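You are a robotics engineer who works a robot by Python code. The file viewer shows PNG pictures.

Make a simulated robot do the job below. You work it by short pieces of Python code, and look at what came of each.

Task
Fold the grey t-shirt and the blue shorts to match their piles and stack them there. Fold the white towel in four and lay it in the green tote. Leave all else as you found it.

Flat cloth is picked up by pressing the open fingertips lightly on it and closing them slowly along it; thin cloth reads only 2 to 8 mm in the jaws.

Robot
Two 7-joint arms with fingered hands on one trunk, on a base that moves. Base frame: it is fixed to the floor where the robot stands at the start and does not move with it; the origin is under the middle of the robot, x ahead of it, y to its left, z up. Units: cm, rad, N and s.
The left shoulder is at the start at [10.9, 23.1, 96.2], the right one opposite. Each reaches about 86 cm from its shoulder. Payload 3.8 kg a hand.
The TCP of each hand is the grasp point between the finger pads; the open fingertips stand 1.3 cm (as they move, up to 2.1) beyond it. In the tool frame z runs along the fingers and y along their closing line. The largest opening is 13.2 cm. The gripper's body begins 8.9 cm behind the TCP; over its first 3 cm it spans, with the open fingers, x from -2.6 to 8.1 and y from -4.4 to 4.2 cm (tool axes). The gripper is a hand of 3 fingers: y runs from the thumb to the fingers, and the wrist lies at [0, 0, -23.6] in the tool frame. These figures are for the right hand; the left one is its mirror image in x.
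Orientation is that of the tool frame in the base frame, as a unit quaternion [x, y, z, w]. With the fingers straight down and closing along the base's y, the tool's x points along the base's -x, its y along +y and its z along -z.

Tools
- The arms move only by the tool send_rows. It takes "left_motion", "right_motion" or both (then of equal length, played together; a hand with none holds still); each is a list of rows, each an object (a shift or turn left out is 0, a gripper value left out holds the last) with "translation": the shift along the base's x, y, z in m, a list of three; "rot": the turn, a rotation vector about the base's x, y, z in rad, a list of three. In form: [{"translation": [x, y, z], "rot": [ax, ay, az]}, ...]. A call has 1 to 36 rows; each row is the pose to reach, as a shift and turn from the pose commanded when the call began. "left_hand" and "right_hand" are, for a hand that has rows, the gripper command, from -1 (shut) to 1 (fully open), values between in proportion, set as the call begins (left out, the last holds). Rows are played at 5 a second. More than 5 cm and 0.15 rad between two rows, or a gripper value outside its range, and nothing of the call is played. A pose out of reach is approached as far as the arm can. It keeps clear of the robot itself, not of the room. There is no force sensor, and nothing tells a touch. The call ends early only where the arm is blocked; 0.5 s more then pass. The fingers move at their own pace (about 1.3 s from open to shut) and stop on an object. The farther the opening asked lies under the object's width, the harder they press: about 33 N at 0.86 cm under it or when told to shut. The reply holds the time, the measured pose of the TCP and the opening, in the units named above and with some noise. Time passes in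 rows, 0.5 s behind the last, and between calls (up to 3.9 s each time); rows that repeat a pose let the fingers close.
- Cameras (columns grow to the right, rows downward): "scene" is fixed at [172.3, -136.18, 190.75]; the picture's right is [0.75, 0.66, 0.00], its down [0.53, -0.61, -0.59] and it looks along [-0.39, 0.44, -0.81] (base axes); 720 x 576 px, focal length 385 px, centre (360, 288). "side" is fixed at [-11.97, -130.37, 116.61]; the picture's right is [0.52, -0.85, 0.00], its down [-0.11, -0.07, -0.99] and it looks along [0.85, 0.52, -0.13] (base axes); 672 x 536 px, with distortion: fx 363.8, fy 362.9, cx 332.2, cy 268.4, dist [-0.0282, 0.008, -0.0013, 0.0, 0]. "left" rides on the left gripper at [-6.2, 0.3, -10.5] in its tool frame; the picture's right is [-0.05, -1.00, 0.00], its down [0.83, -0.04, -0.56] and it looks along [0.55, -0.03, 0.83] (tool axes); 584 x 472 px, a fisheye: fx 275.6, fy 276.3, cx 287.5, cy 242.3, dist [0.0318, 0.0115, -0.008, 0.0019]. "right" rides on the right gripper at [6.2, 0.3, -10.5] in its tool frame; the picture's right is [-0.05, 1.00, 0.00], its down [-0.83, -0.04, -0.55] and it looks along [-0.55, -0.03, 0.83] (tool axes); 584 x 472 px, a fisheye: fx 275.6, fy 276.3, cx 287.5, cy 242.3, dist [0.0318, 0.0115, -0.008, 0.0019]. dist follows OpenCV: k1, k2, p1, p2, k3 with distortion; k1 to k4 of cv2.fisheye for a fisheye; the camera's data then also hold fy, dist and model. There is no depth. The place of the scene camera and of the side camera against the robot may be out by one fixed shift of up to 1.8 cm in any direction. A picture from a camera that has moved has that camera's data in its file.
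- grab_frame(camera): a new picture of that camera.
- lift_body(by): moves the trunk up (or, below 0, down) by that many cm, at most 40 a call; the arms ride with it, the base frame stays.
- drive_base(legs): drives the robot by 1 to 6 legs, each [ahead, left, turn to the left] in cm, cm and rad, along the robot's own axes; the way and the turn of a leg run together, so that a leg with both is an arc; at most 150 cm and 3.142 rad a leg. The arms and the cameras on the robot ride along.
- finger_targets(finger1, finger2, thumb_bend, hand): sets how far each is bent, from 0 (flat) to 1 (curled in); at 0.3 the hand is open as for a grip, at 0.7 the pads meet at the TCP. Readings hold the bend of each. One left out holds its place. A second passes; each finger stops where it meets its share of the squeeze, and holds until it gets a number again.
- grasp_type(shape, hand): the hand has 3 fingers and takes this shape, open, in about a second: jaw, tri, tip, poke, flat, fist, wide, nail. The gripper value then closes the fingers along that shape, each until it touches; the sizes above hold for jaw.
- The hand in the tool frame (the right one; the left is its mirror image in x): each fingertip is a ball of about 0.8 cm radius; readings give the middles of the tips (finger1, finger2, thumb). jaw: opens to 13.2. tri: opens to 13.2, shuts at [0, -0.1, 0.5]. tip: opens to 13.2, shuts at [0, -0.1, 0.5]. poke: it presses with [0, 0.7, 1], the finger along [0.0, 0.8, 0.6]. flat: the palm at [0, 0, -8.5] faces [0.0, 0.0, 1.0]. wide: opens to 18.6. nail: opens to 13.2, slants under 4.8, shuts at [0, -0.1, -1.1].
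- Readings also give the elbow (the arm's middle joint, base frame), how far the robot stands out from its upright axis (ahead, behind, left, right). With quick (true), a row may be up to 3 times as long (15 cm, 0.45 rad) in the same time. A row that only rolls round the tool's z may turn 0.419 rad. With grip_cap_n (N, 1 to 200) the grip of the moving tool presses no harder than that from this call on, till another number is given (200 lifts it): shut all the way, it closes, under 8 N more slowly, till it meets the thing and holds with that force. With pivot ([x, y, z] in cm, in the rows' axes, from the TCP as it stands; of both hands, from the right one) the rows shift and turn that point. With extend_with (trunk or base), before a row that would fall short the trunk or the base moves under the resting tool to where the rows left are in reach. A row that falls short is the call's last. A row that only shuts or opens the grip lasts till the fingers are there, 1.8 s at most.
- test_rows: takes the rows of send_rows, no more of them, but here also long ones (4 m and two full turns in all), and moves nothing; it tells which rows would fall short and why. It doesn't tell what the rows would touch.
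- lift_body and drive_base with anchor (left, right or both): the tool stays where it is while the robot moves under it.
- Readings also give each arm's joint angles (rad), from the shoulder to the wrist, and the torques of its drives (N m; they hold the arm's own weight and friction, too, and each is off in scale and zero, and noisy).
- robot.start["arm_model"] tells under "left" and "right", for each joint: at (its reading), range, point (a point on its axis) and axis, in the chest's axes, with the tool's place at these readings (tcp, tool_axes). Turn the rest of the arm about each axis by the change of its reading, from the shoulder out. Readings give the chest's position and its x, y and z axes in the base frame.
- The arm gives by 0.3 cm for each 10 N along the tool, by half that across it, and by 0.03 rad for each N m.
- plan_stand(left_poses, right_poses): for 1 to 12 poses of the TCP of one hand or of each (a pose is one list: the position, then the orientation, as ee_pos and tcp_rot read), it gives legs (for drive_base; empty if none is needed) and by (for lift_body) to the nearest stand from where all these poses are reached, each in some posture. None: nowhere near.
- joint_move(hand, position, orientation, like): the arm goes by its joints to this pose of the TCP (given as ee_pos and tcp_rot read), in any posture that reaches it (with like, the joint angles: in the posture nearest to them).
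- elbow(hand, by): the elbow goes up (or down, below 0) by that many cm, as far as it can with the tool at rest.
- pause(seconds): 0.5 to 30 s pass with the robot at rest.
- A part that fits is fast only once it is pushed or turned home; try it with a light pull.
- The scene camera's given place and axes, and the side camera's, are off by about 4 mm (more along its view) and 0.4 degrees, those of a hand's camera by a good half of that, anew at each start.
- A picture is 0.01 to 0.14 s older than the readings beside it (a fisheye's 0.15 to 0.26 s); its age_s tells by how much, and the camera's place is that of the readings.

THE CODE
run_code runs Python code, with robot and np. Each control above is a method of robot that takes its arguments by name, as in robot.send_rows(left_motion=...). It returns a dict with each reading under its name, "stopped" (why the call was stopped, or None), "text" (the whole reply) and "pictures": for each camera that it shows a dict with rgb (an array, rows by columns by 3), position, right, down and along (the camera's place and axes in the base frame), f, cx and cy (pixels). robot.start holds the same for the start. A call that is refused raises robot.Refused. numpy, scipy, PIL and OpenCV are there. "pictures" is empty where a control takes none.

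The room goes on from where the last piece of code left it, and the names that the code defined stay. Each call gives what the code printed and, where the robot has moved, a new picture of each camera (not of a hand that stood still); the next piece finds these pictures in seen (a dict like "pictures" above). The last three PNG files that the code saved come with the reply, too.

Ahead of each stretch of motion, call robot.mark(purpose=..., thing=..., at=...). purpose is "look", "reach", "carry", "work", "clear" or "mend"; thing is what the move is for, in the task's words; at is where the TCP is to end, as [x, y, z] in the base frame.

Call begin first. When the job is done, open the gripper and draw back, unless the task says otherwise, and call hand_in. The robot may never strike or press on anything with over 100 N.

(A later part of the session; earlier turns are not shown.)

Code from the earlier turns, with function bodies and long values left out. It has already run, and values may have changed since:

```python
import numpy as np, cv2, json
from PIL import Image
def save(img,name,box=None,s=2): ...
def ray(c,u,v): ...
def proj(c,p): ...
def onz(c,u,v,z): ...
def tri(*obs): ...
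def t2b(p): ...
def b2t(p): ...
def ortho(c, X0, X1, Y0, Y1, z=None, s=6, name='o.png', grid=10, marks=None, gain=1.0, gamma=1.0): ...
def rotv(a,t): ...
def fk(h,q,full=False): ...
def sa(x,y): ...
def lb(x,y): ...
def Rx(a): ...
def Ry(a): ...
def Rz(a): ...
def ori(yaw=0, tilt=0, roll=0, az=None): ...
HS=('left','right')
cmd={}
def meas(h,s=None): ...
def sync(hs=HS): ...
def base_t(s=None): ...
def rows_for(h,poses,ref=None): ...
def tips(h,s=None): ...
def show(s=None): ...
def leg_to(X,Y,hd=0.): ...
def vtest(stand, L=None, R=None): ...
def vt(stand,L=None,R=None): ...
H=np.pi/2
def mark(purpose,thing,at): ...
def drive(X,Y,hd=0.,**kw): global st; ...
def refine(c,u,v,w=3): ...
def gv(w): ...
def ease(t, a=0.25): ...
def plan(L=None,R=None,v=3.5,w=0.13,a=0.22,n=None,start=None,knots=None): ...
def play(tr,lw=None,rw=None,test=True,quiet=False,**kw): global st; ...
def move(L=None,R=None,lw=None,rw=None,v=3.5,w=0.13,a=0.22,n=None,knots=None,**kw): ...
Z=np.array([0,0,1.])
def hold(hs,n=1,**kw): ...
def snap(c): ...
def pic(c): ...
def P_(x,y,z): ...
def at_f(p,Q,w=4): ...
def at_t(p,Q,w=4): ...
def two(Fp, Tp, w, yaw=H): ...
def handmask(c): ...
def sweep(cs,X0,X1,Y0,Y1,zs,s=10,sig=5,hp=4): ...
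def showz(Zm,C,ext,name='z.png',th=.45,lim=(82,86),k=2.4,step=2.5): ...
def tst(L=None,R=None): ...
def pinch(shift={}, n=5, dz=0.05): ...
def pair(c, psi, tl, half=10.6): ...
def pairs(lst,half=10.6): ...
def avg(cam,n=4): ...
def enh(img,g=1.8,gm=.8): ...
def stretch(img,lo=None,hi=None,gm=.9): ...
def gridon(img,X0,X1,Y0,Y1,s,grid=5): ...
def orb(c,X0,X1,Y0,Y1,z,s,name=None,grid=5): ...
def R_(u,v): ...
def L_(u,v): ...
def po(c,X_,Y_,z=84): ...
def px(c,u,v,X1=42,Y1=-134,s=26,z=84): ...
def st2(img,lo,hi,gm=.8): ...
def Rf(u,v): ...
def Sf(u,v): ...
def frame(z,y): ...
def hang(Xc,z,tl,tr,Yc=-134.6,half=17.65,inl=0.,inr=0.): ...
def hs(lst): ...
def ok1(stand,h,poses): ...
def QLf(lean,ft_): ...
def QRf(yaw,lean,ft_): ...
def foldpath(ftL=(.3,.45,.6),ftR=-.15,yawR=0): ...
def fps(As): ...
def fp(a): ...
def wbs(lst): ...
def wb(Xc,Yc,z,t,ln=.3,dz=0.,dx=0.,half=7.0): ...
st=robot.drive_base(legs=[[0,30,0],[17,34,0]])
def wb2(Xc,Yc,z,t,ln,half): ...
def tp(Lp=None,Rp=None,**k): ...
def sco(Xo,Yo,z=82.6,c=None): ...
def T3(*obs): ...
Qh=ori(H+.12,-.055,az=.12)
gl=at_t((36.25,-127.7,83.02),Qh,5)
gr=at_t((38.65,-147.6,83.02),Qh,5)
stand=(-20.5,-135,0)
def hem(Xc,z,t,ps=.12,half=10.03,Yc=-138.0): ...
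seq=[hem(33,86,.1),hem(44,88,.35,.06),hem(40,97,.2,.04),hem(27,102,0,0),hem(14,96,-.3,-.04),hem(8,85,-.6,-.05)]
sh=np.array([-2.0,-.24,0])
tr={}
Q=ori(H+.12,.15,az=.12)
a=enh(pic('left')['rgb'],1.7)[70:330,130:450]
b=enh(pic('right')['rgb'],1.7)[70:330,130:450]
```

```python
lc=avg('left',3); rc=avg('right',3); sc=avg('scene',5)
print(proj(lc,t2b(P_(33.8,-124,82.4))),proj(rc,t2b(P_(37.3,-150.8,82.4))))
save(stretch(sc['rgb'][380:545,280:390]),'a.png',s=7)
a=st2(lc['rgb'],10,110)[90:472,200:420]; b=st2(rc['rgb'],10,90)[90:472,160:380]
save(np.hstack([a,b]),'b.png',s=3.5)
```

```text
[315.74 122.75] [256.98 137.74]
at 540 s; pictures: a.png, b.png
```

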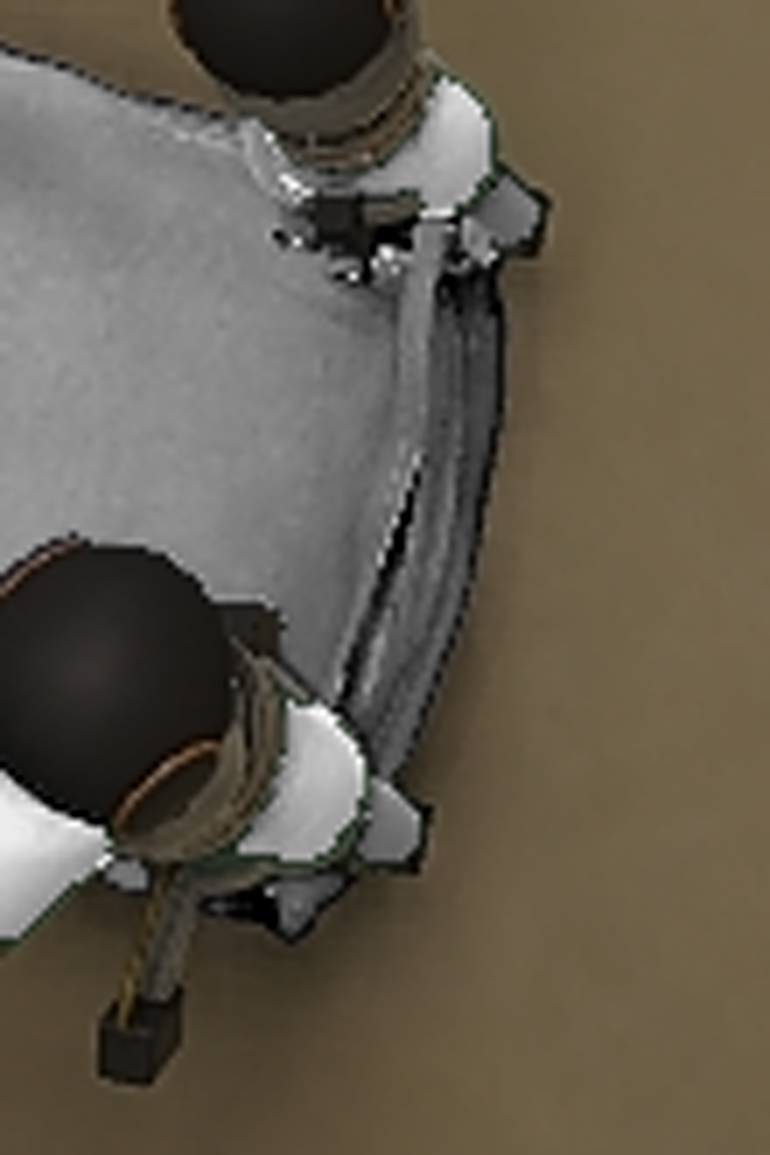

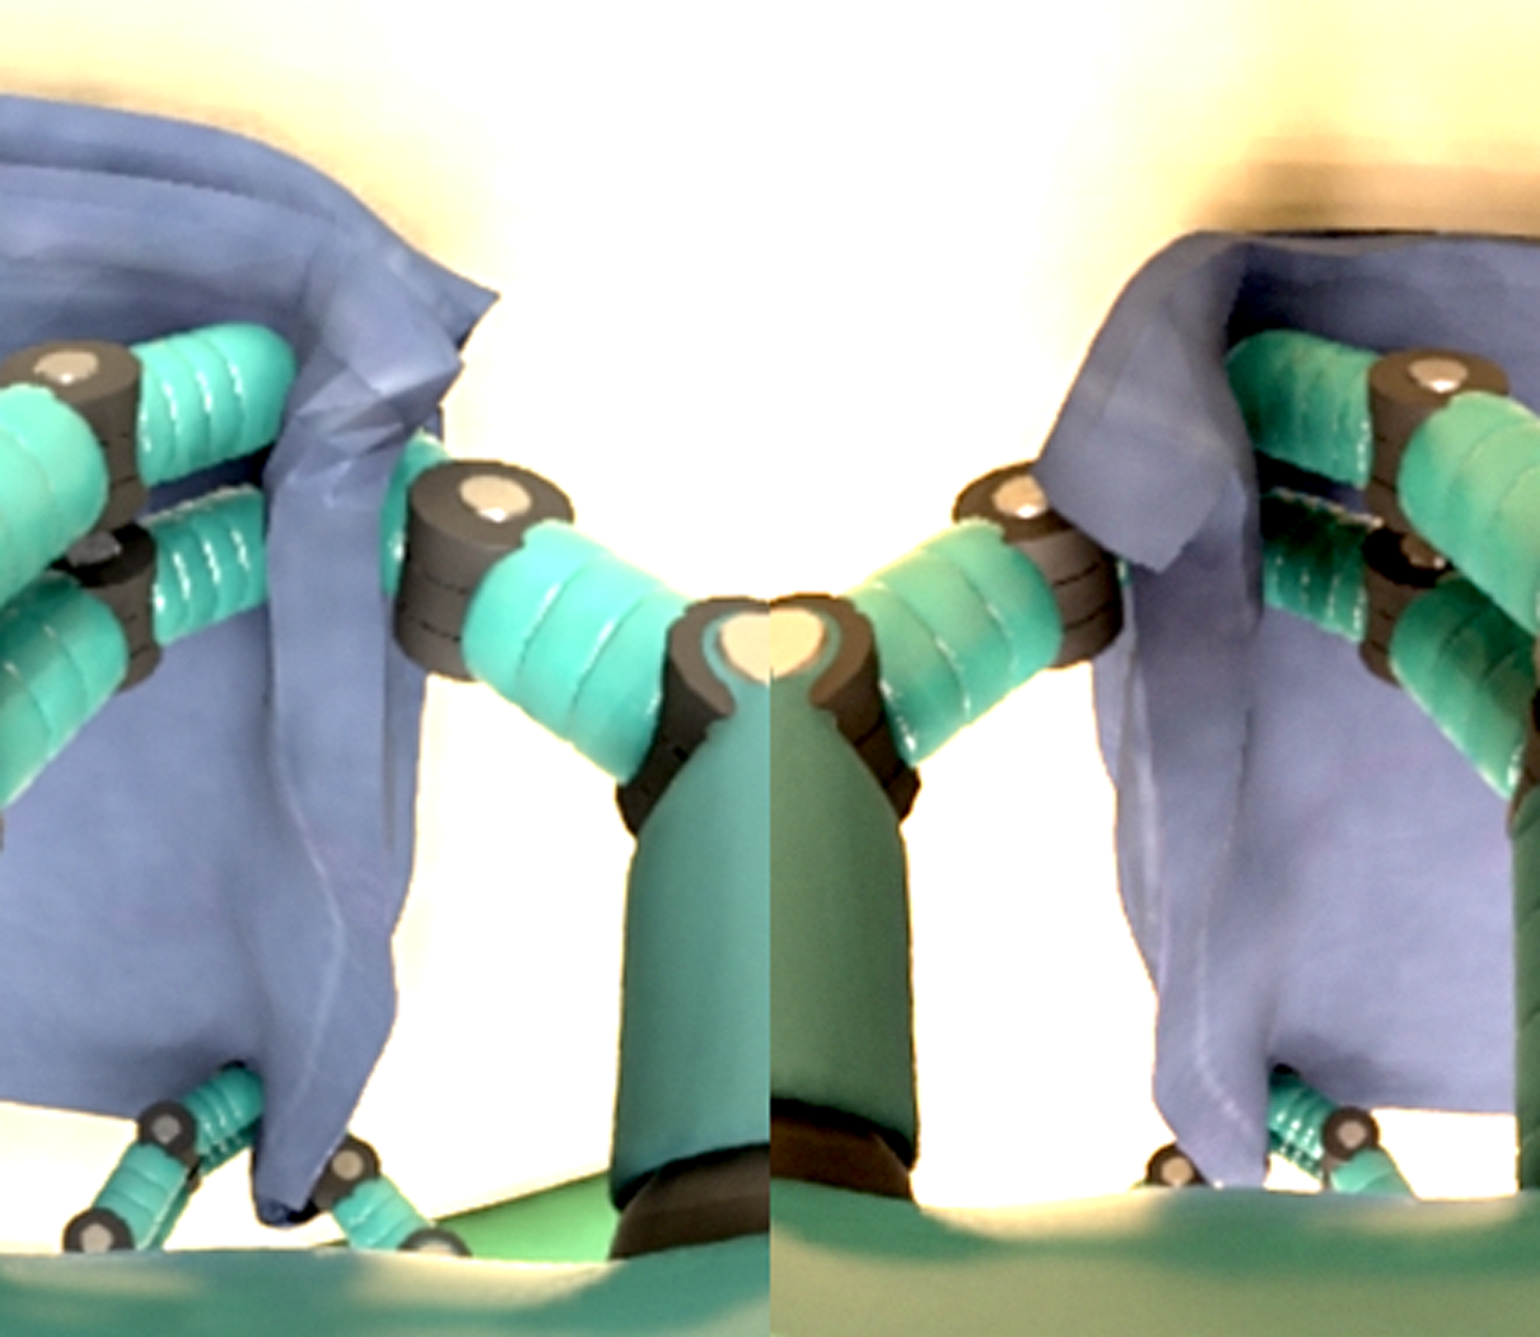

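```python
Q=ori(H+.12,.35,az=.05)
move(L=[(cmd['left'][0]+P_(11.5,0,0),Q)],R=[(cmd['right'][0]+P_(11.5,-.2,0),Q)],v=1.8)
lc=avg('left',3); rc=avg('right',3); sc=avg('scene',5)
orb(sc,-10,55,-160,-112,82.6,15,'a.png')
a=st2(lc['rgb'],10,110)[60:472,100:420]; b=st2(rc['rgb'],10,90)[60:472,160:480]
save(np.hstack([a,b]),'b.png',s=2.8)
```

```text
t 542.8 stopped None base [ -20.26 -135.24    0.  ] chest z 116.72
  left p [  43.79 -128.1    87.01] err [-0.11  0.04  0.02] rerr 0.006 w 0.26 tipz [86.23 86.27 87.06] 
     q [ 1.58  0.56 -1.31  1.17 -1.97  1.26  1.12] tau [18.71  5.44  6.23 -0.08 -0.45 -0.01 -0.15] elb [  15.73 -106.67  113.17]
  right p [  46.33 -148.33   86.89] err [ 0.02  0.01 -0.1 ] rerr 0.006 w 0.07 tipz [86.22 86.13 86.77] 
     q [ 1.4   0.6  -1.    1.12  1.04 -1.33 -2.49] tau [17.27  6.85  7.29  3.3  -0.5   0.2  -0.07] elb [  14.33 -167.39  109.27]
at 543 s; pictures: scene, right, left, side, a.png, b.png
```

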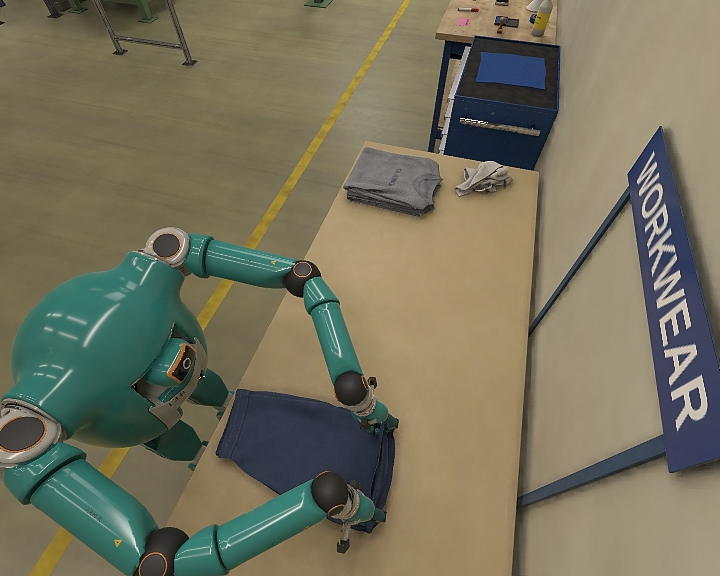

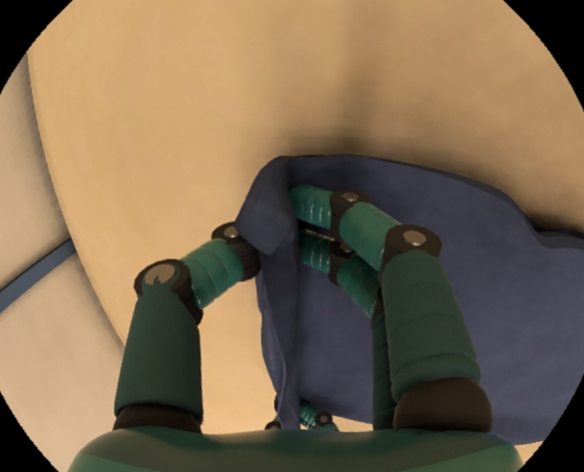

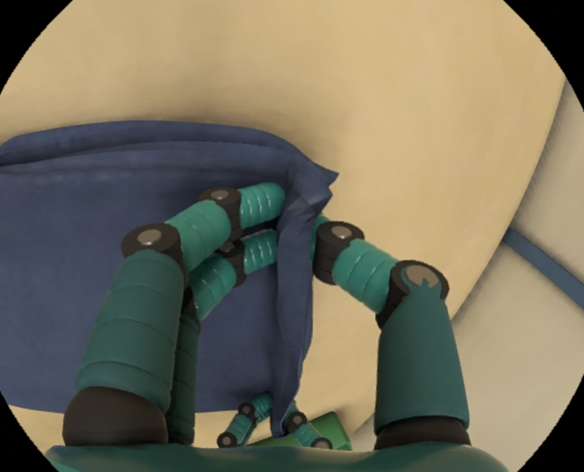

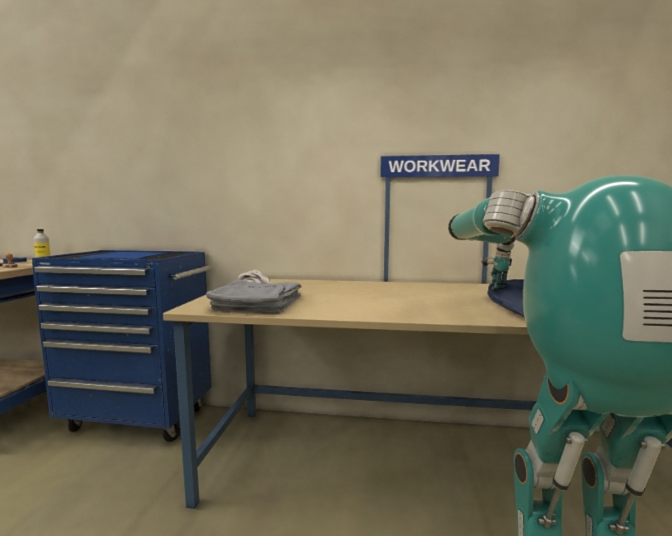

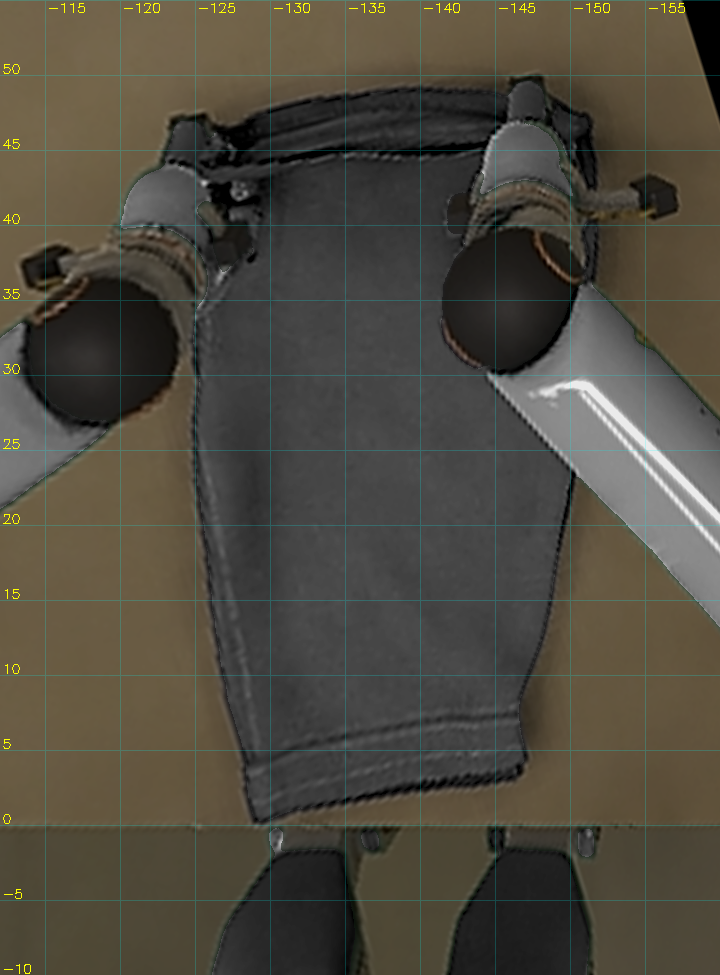

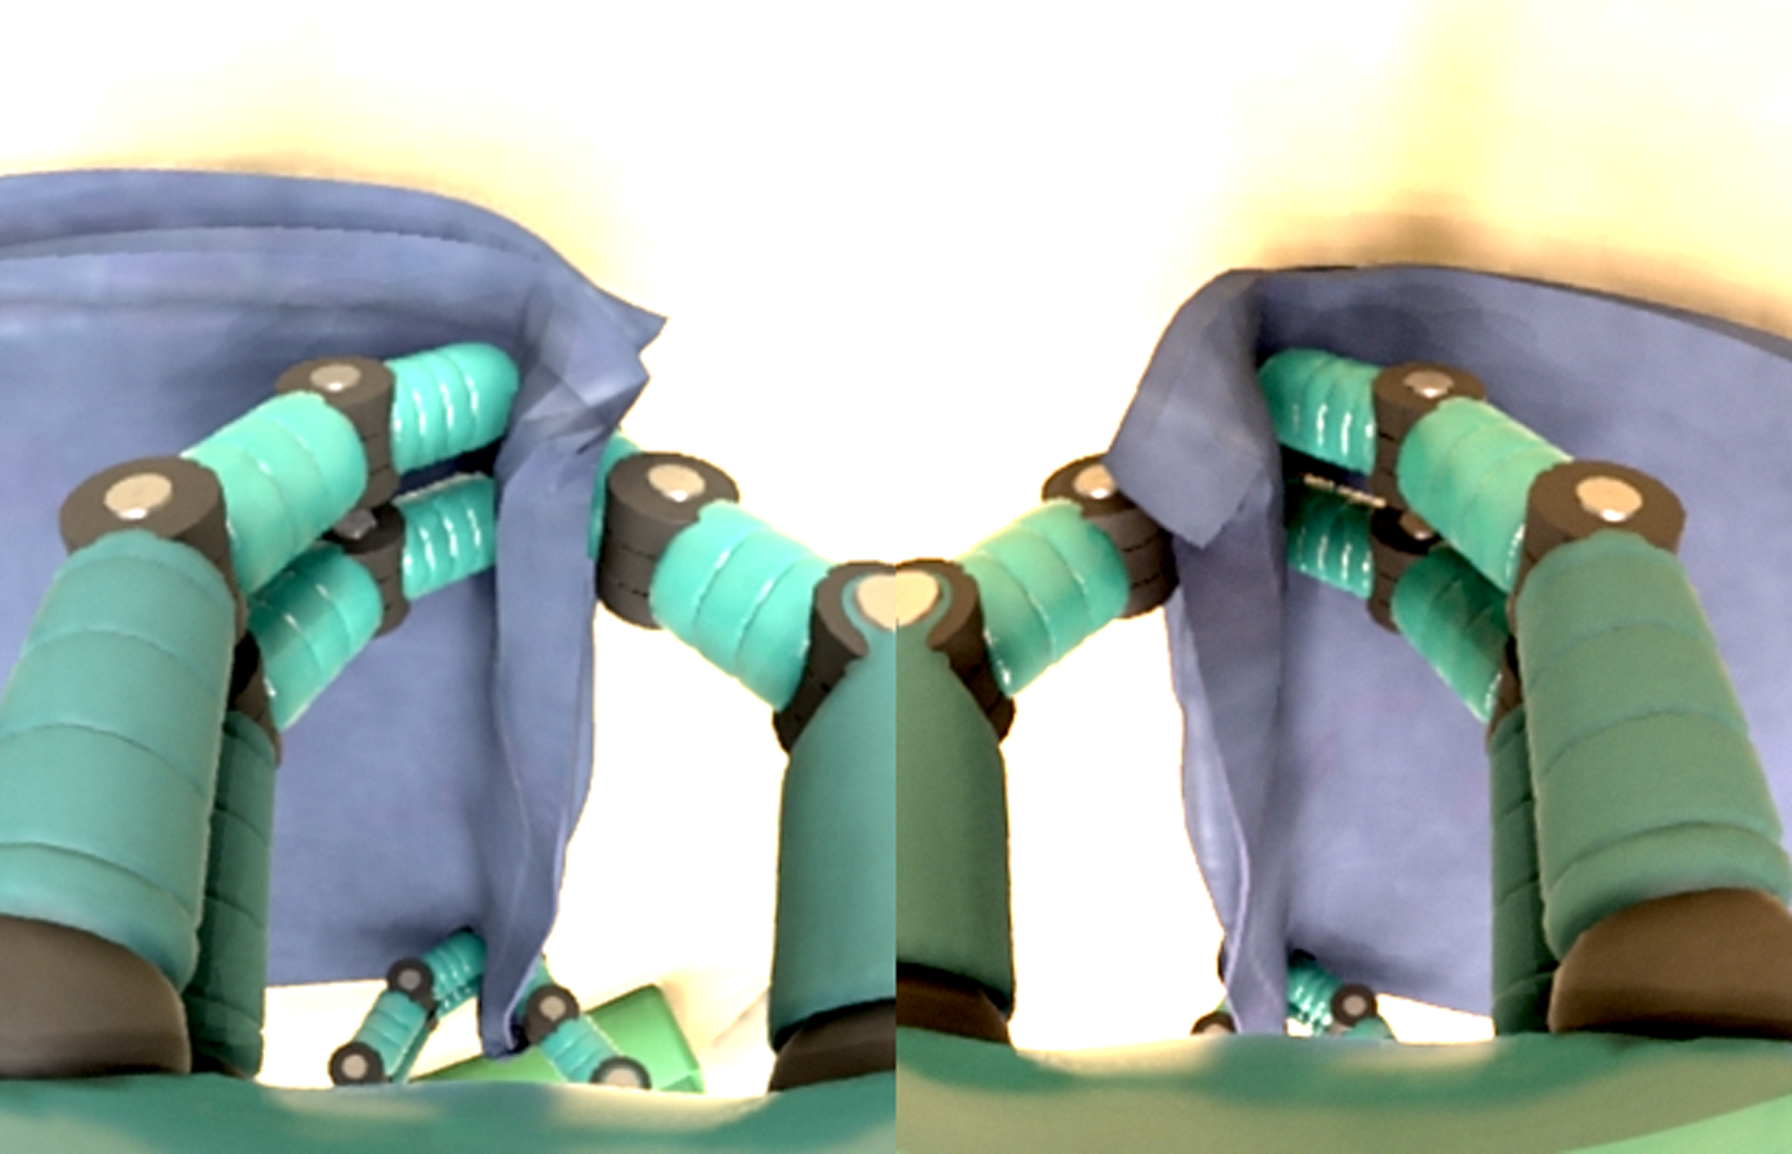

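```python
PS=.16; U=np.array([np.cos(PS),np.sin(PS),0]); V=np.array([-np.sin(PS),np.cos(PS),0]); OS=P_(.2,-128.8,0)
for h in HS: print(h,(cmd[h][0]-OS)@U,(cmd[h][0]-OS)@V)
def uv_(u,z,t,du=0,yaw=PS):
    Q=ori(H+yaw,t,az=PS)
    return (OS+U*u+V*-6.25+Z*z,Q),(OS+U*(u+du)+V*-26.65+Z*z,Q)
def uvs(l): 
    w=[uv_(*a) for a in l]; return dict(L=[x[0] for x in w],R=[x[1] for x in w])
p1=uvs([(39.5,94,.27,-.6,.13),(33,98.3,.2,-.3,.15)])
p2=uvs([(17,95,.35,.3,.17),(10.6,86.3,.6,.6,.19)])
print(tp(p1['L'],p1['R']))
print(vt((-30.3,-136.8,0),L=p2['L'],R=p2['R']))
move(**p1,v=2.8,quiet=True)
drive(-30.2,-136.85)
sc=avg('scene',3); orb(sc,-10,55,-160,-112,82.6,15,'a.png');
```

```text
left 43.2493968808848 -6.314647828915278
right 42.400514587378545 -26.63900264897709
(6, 'every row is in reach')
every row is in reach
t 546.9 stopped None base [ -30.15 -136.54   -0.  ] chest z 116.62
  left p [  23.85 -131.36   98.24] err [0. 0. 0.] rerr 0.000 w 0.26 tipz [97.59 97.55 98.14] 
     q [ 1.71  0.69 -1.2   1.54 -1.74  1.6   1.34] tau [16.99  5.04  6.99 -0.33 -0.23  0.12 -0.14] elb [   5.56 -105.16  119.26]
  right p [  26.9  -151.48   98.02] err [0. 0. 0.] rerr 0.000 w 0.06 tipz [97.25 97.38 97.71] 
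     q [ 1.47  0.82 -0.9   1.52  1.29 -1.68 -2.35] tau [15.79  6.55  8.1   2.25 -0.39 -0.05 -0.05] elb [   3.26 -174.19  114.35]
at 547 s; pictures: scene, right, left, side, a.png
```

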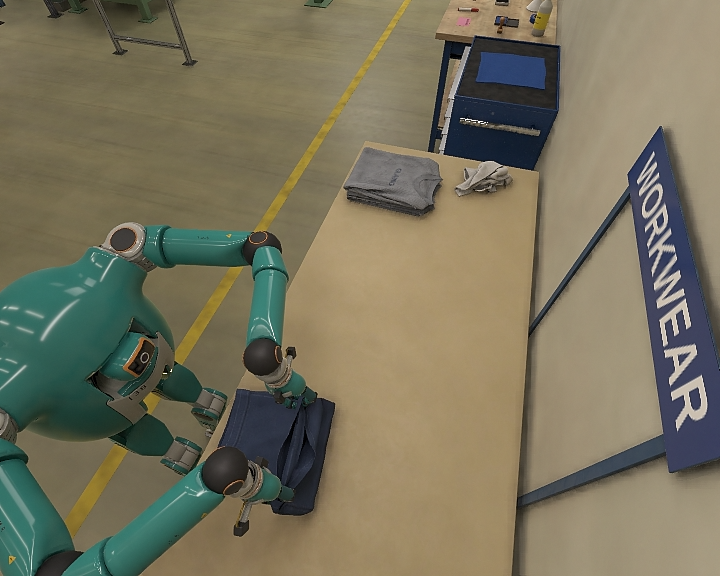

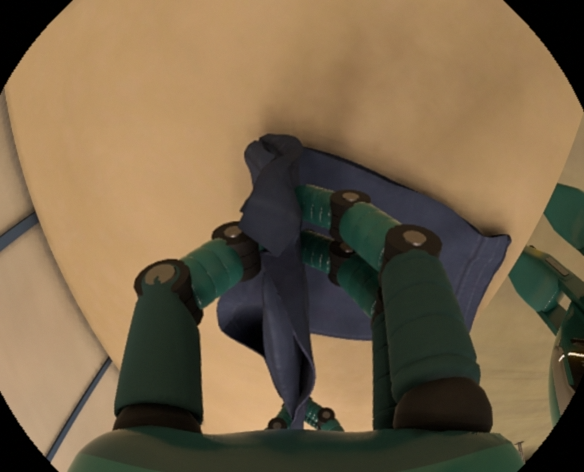

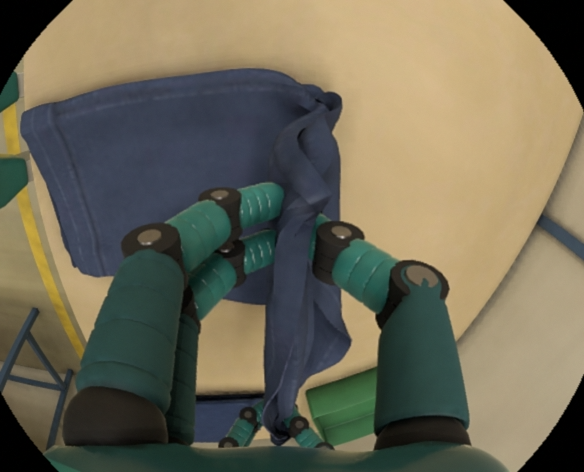

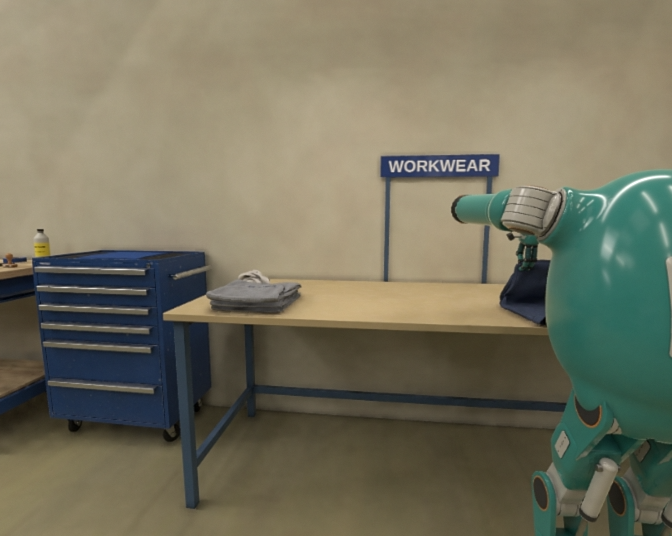

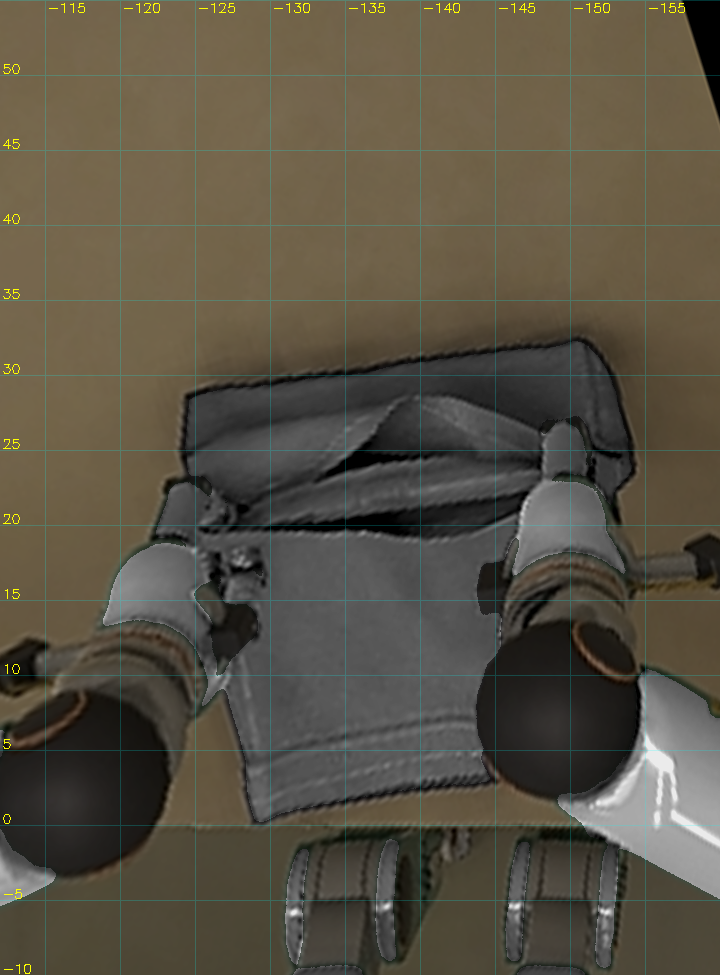

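```python
for s in ('L','R'):
    p2[s]=[(p+V*(.25 if s=='L' else -.35),Q) for p,Q in p2[s]]
move(**p2,v=2.5)
lc=avg('left',3); rc=avg('right',3); sc=avg('scene',5)
orb(sc,-5,40,-160,-115,83.5,18,'a.png')
a=st2(lc['rgb'],10,130)[0:400,60:520]; b=st2(rc['rgb'],10,110)[0:400,60:520]
save(np.hstack([a,b]),'b.png',s=2.1)
```

```text
t 549.8 stopped None base [ -30.17 -136.54   -0.  ] chest z 116.64
  left p [  11.55 -133.15   86.48] err [-0.07 -0.11  0.18] rerr 0.012 w 0.26 tipz [85.58 85.66 86.76] 
     q [ 1.53  0.6  -1.51  2.16 -2.41  1.69  2.11] tau [12.47  5.19  5.54  1.43 -0.12  0.76 -0.1 ] elb [   5.3  -106.13  111.37]
  right p [  15.5  -153.47   86.35] err [-0.06  0.2   0.05] rerr 0.004 w 0.06 tipz [85.48 85.52 86.54] 
     q [ 0.97  1.06 -0.99  2.29  0.62 -1.39 -1.93] tau [ 9.76  8.01  7.17  2.63 -0.86 -0.45 -0.05] elb [  -6.48 -184.02  106.39]
at 550 s; pictures: scene, right, left, side, a.png, b.png
```

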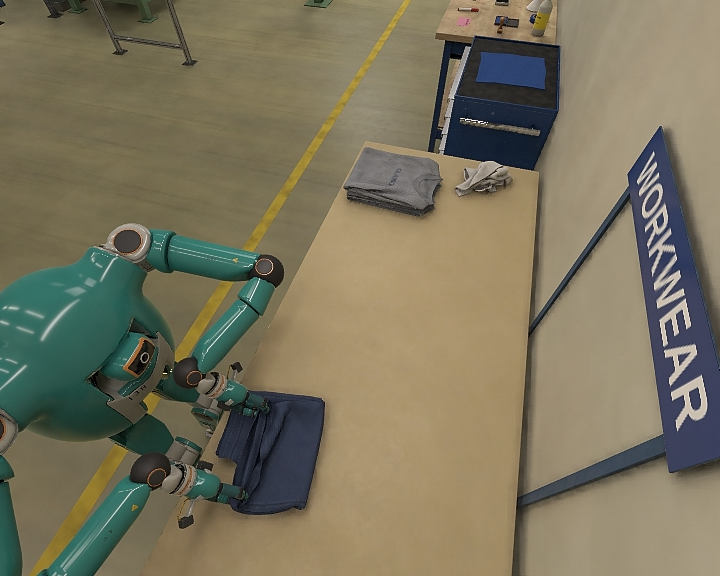

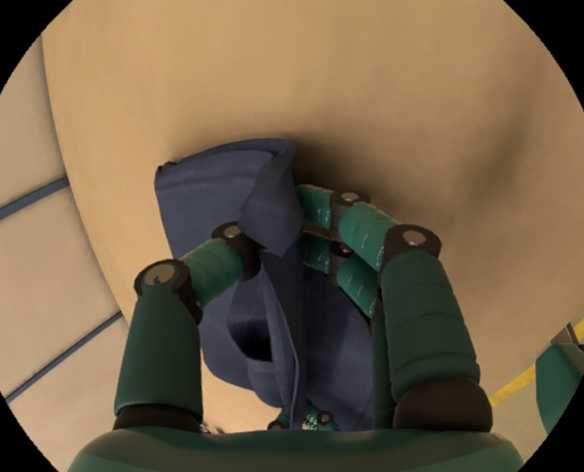

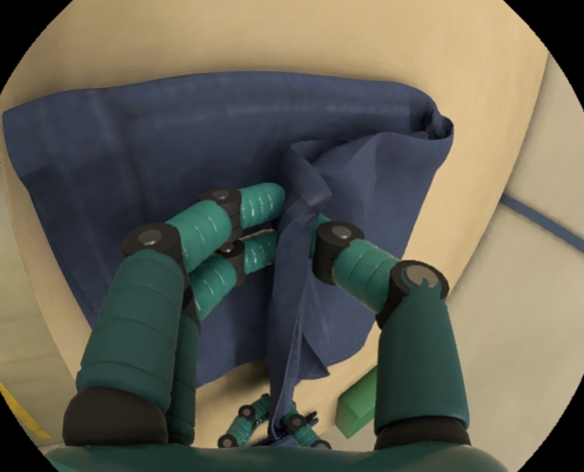

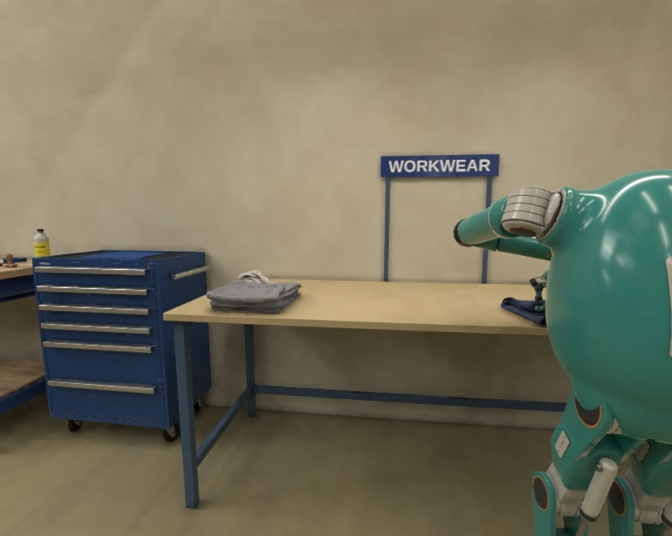

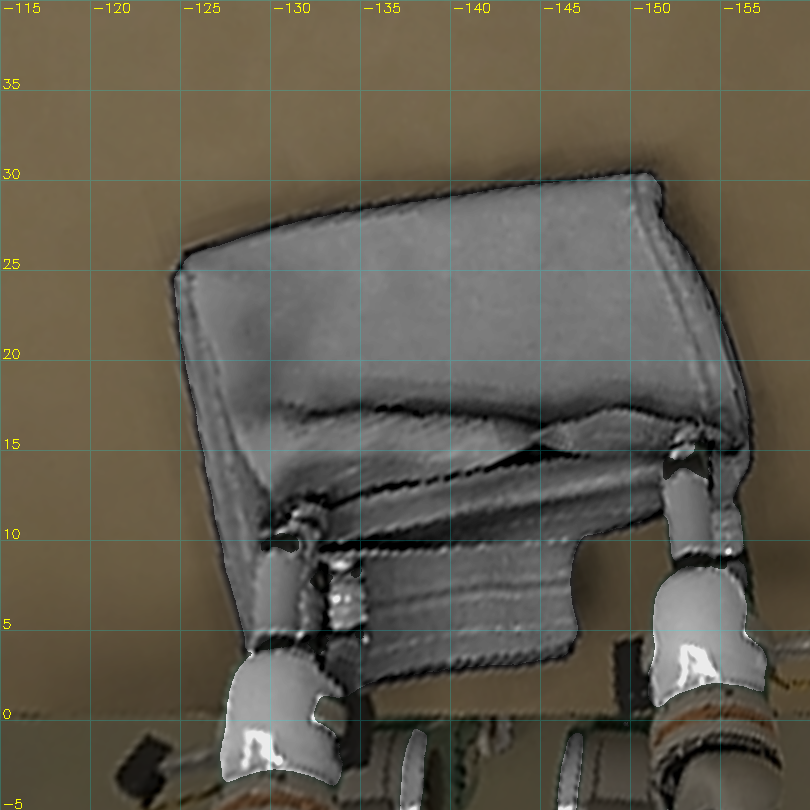

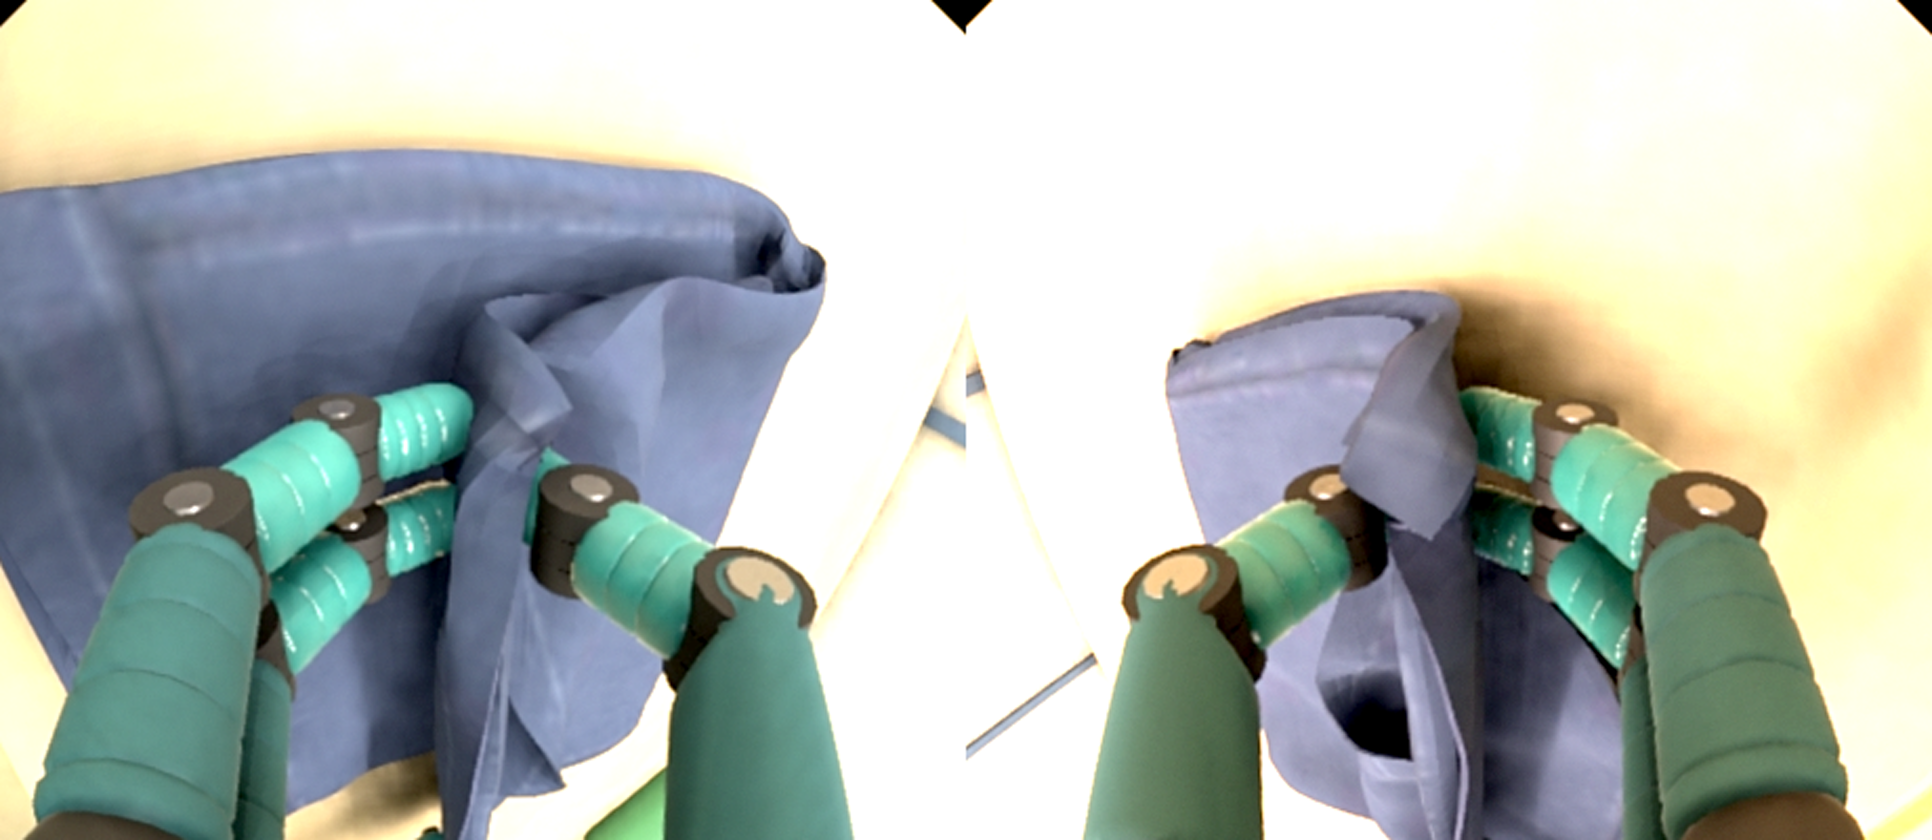

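```python
def rel(h,du,dz,t=None,dv=0):
    p,Q=cmd[h]; return (p+U*du+V*dv+Z*dz, Q if t is None else ori(H+PS,t,az=PS))
def fo(u,z,t,vl=-3.6,vr=-23.2,du=0):
    Q=ori(H+PS,t,az=PS)
    return (OS+U*u+V*vl+Z*z,Q),(OS+U*(u+du)+V*vr+Z*z,Q)
mark('clear','blue shorts',fo(24,92,0)[1][0])
move(L=[rel('left',-1.0,.2,.62)],R=[rel('right',-1.0,.2,.62)],n=3,lw=3,rw=3,quiet=True)
Lp=[rel('left',-2.8,1.8,.55),rel('left',-1.5,7.5,.35,.8),fo(17,96,.1)[0],fo(24,92,-.08)[0]]
Rp=[rel('right',-2.8,1.8,.55),rel('right',-1.5,7.5,.35,1),fo(17,96,.1)[1],fo(24,92,-.08)[1]]
print(tp(Lp,Rp))
mark('reach','blue shorts',fo(24,84,0)[1][0])
move(L=Lp,R=Rp,lw=6.5,rw=6.5,v=3)
lc=avg('left',3); rc=avg('right',3); sc=avg('scene',5)
orb(sc,-5,40,-160,-115,83.5,18,'a.png')
a=st2(lc['rgb'],10,130)[0:400,60:520]; b=st2(rc['rgb'],10,110)[0:400,60:520]
save(np.hstack([a,b]),'b.png',s=2.1)
```

```text
(10, 'every row is in reach')
t 555.2 stopped None base [ -30.17 -136.54   -0.  ] chest z 116.66
  left p [  24.27 -128.63   91.88] err [-0.2  -0.1  -0.12] rerr 0.004 w 6.44 tipz [91.67 91.66 91.14] 
     q [ 1.62  0.63 -1.22  1.22 -1.56  1.6   1.08] tau [18.38  4.88  6.2  -0.06  0.01  0.05 -0.12] elb [   5.82 -106.55  116.06]
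  right p [  27.67 -147.94   92.26] err [ 0.08 -0.06  0.26] rerr 0.006 w 6.46 tipz [92.13 92.17 91.58] 
     q [ 1.54  0.56 -0.99  1.05  1.37 -1.74 -2.54] tau [16.67  6.02  6.54  3.09 -0.16 -0.07  0.  ] elb [   5.77 -165.94  113.27]
at 555 s; pictures: scene, right, left, side, a.png, b.png
```

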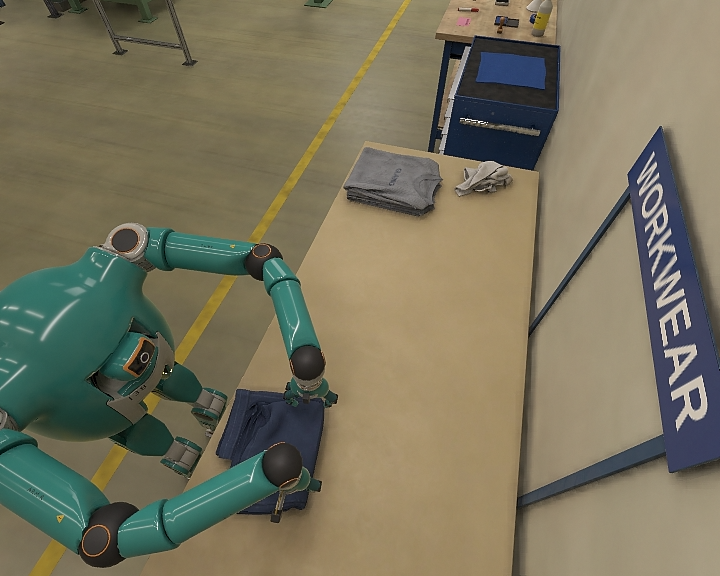

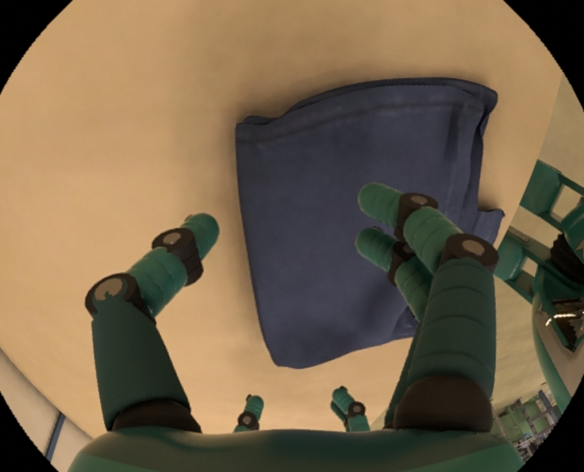

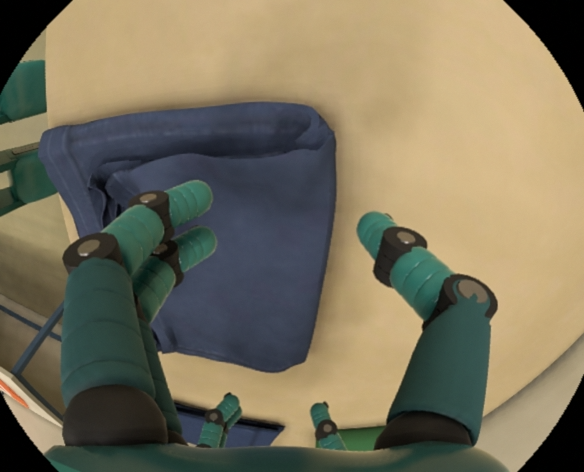

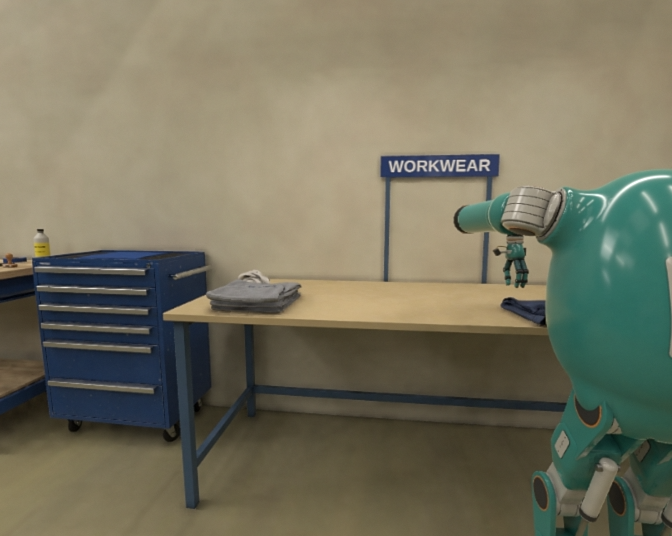

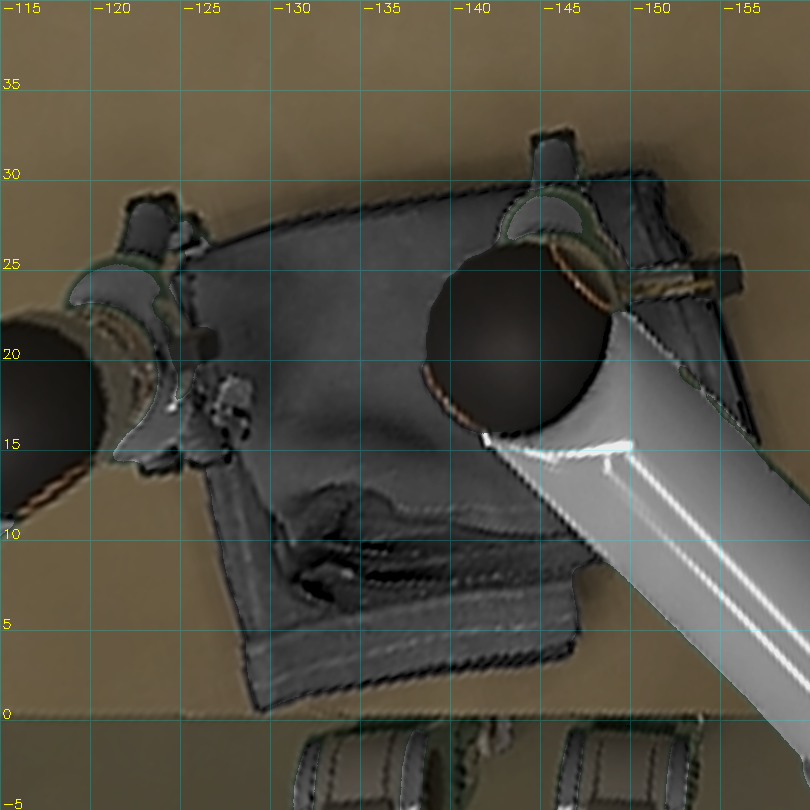

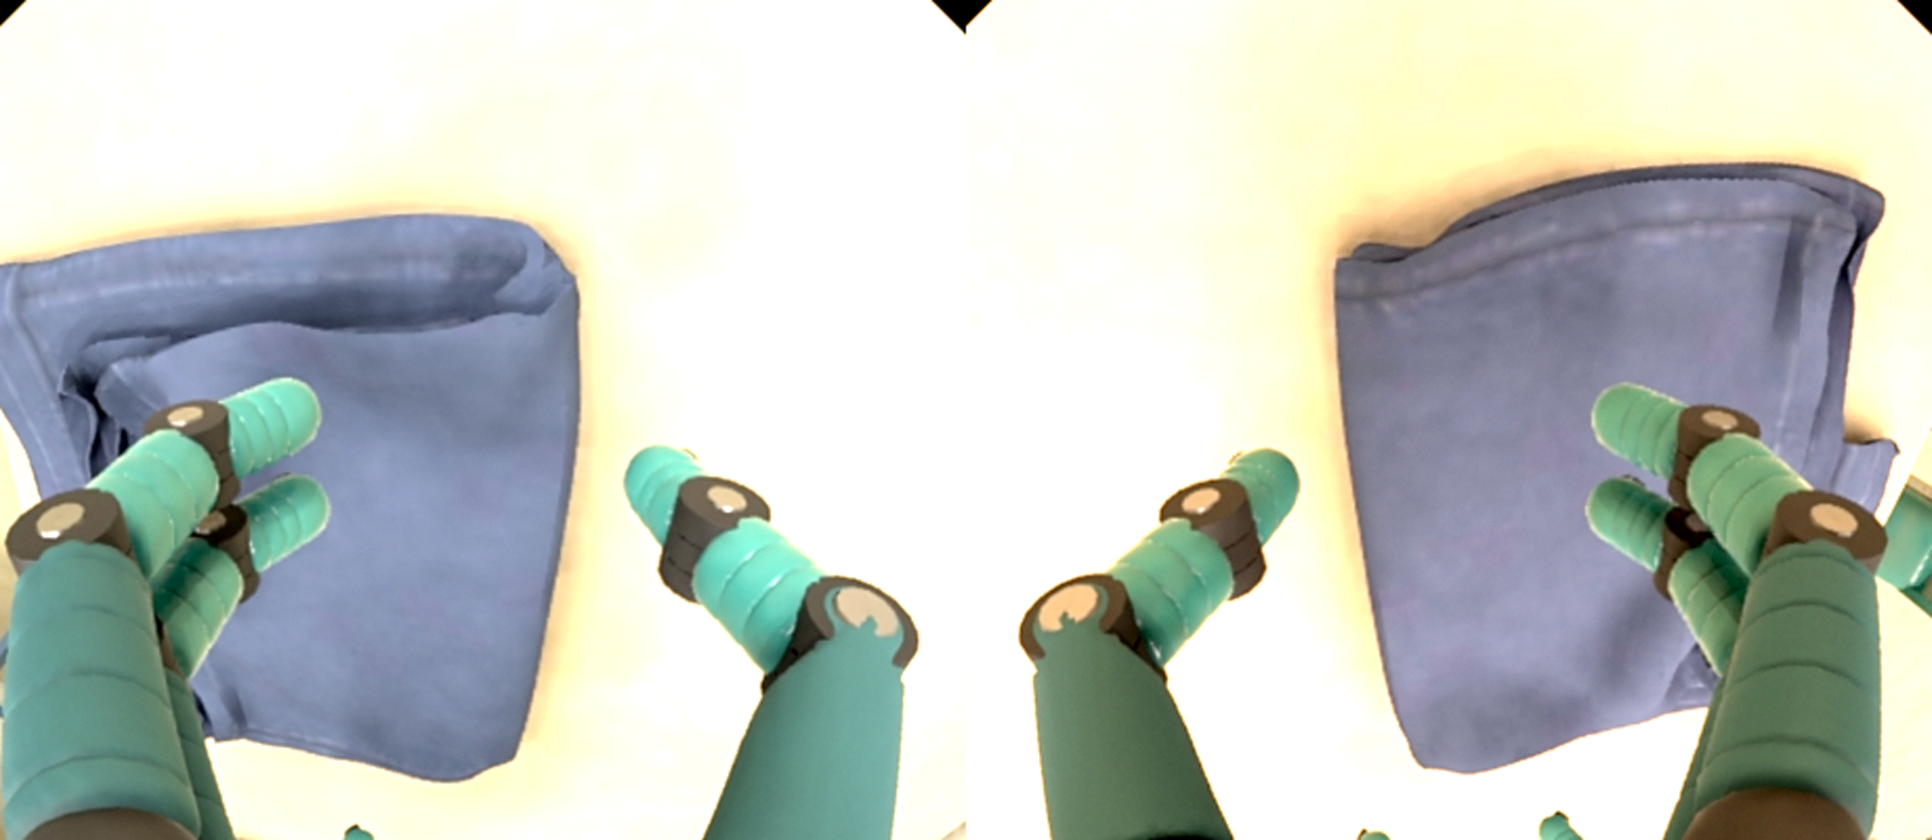

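```python
a=ortho(lc,8,36,-140,-118,z=83.3,s=28,name=None,grid=0,gain=1.9,gamma=.85); a=gridon(a,8,36,-140,-118,28,2)
b=ortho(rc,8,36,-160,-138,z=83.3,s=28,name=None,grid=0,gain=1.9,gamma=.85); b=gridon(b,8,36,-160,-138,28,2)
Image.fromarray(np.hstack([a,b])).save('a.png')
print('right fold corner',T3(sco(30.4,-151.3,83.5),(rc,236,124),(lc,306,362)))
print('left fold corner',T3((lc,334,132),(rc,275,365)))
print('hem corner',T3(sco(15.3,-157.3,83.5),(rc,497,96)))
```

```text
right fold corner (array([  30.58, -151.13,   84.25]), array([0.22, 0.25, 0.29]))
left fold corner (array([  25.93, -125.36,   85.13]), array([0.15, 0.15]))
hem corner (array([  17.1 , -156.59,   90.25]), array([0.78, 0.78]))
at 555 s; pictures: a.png
```

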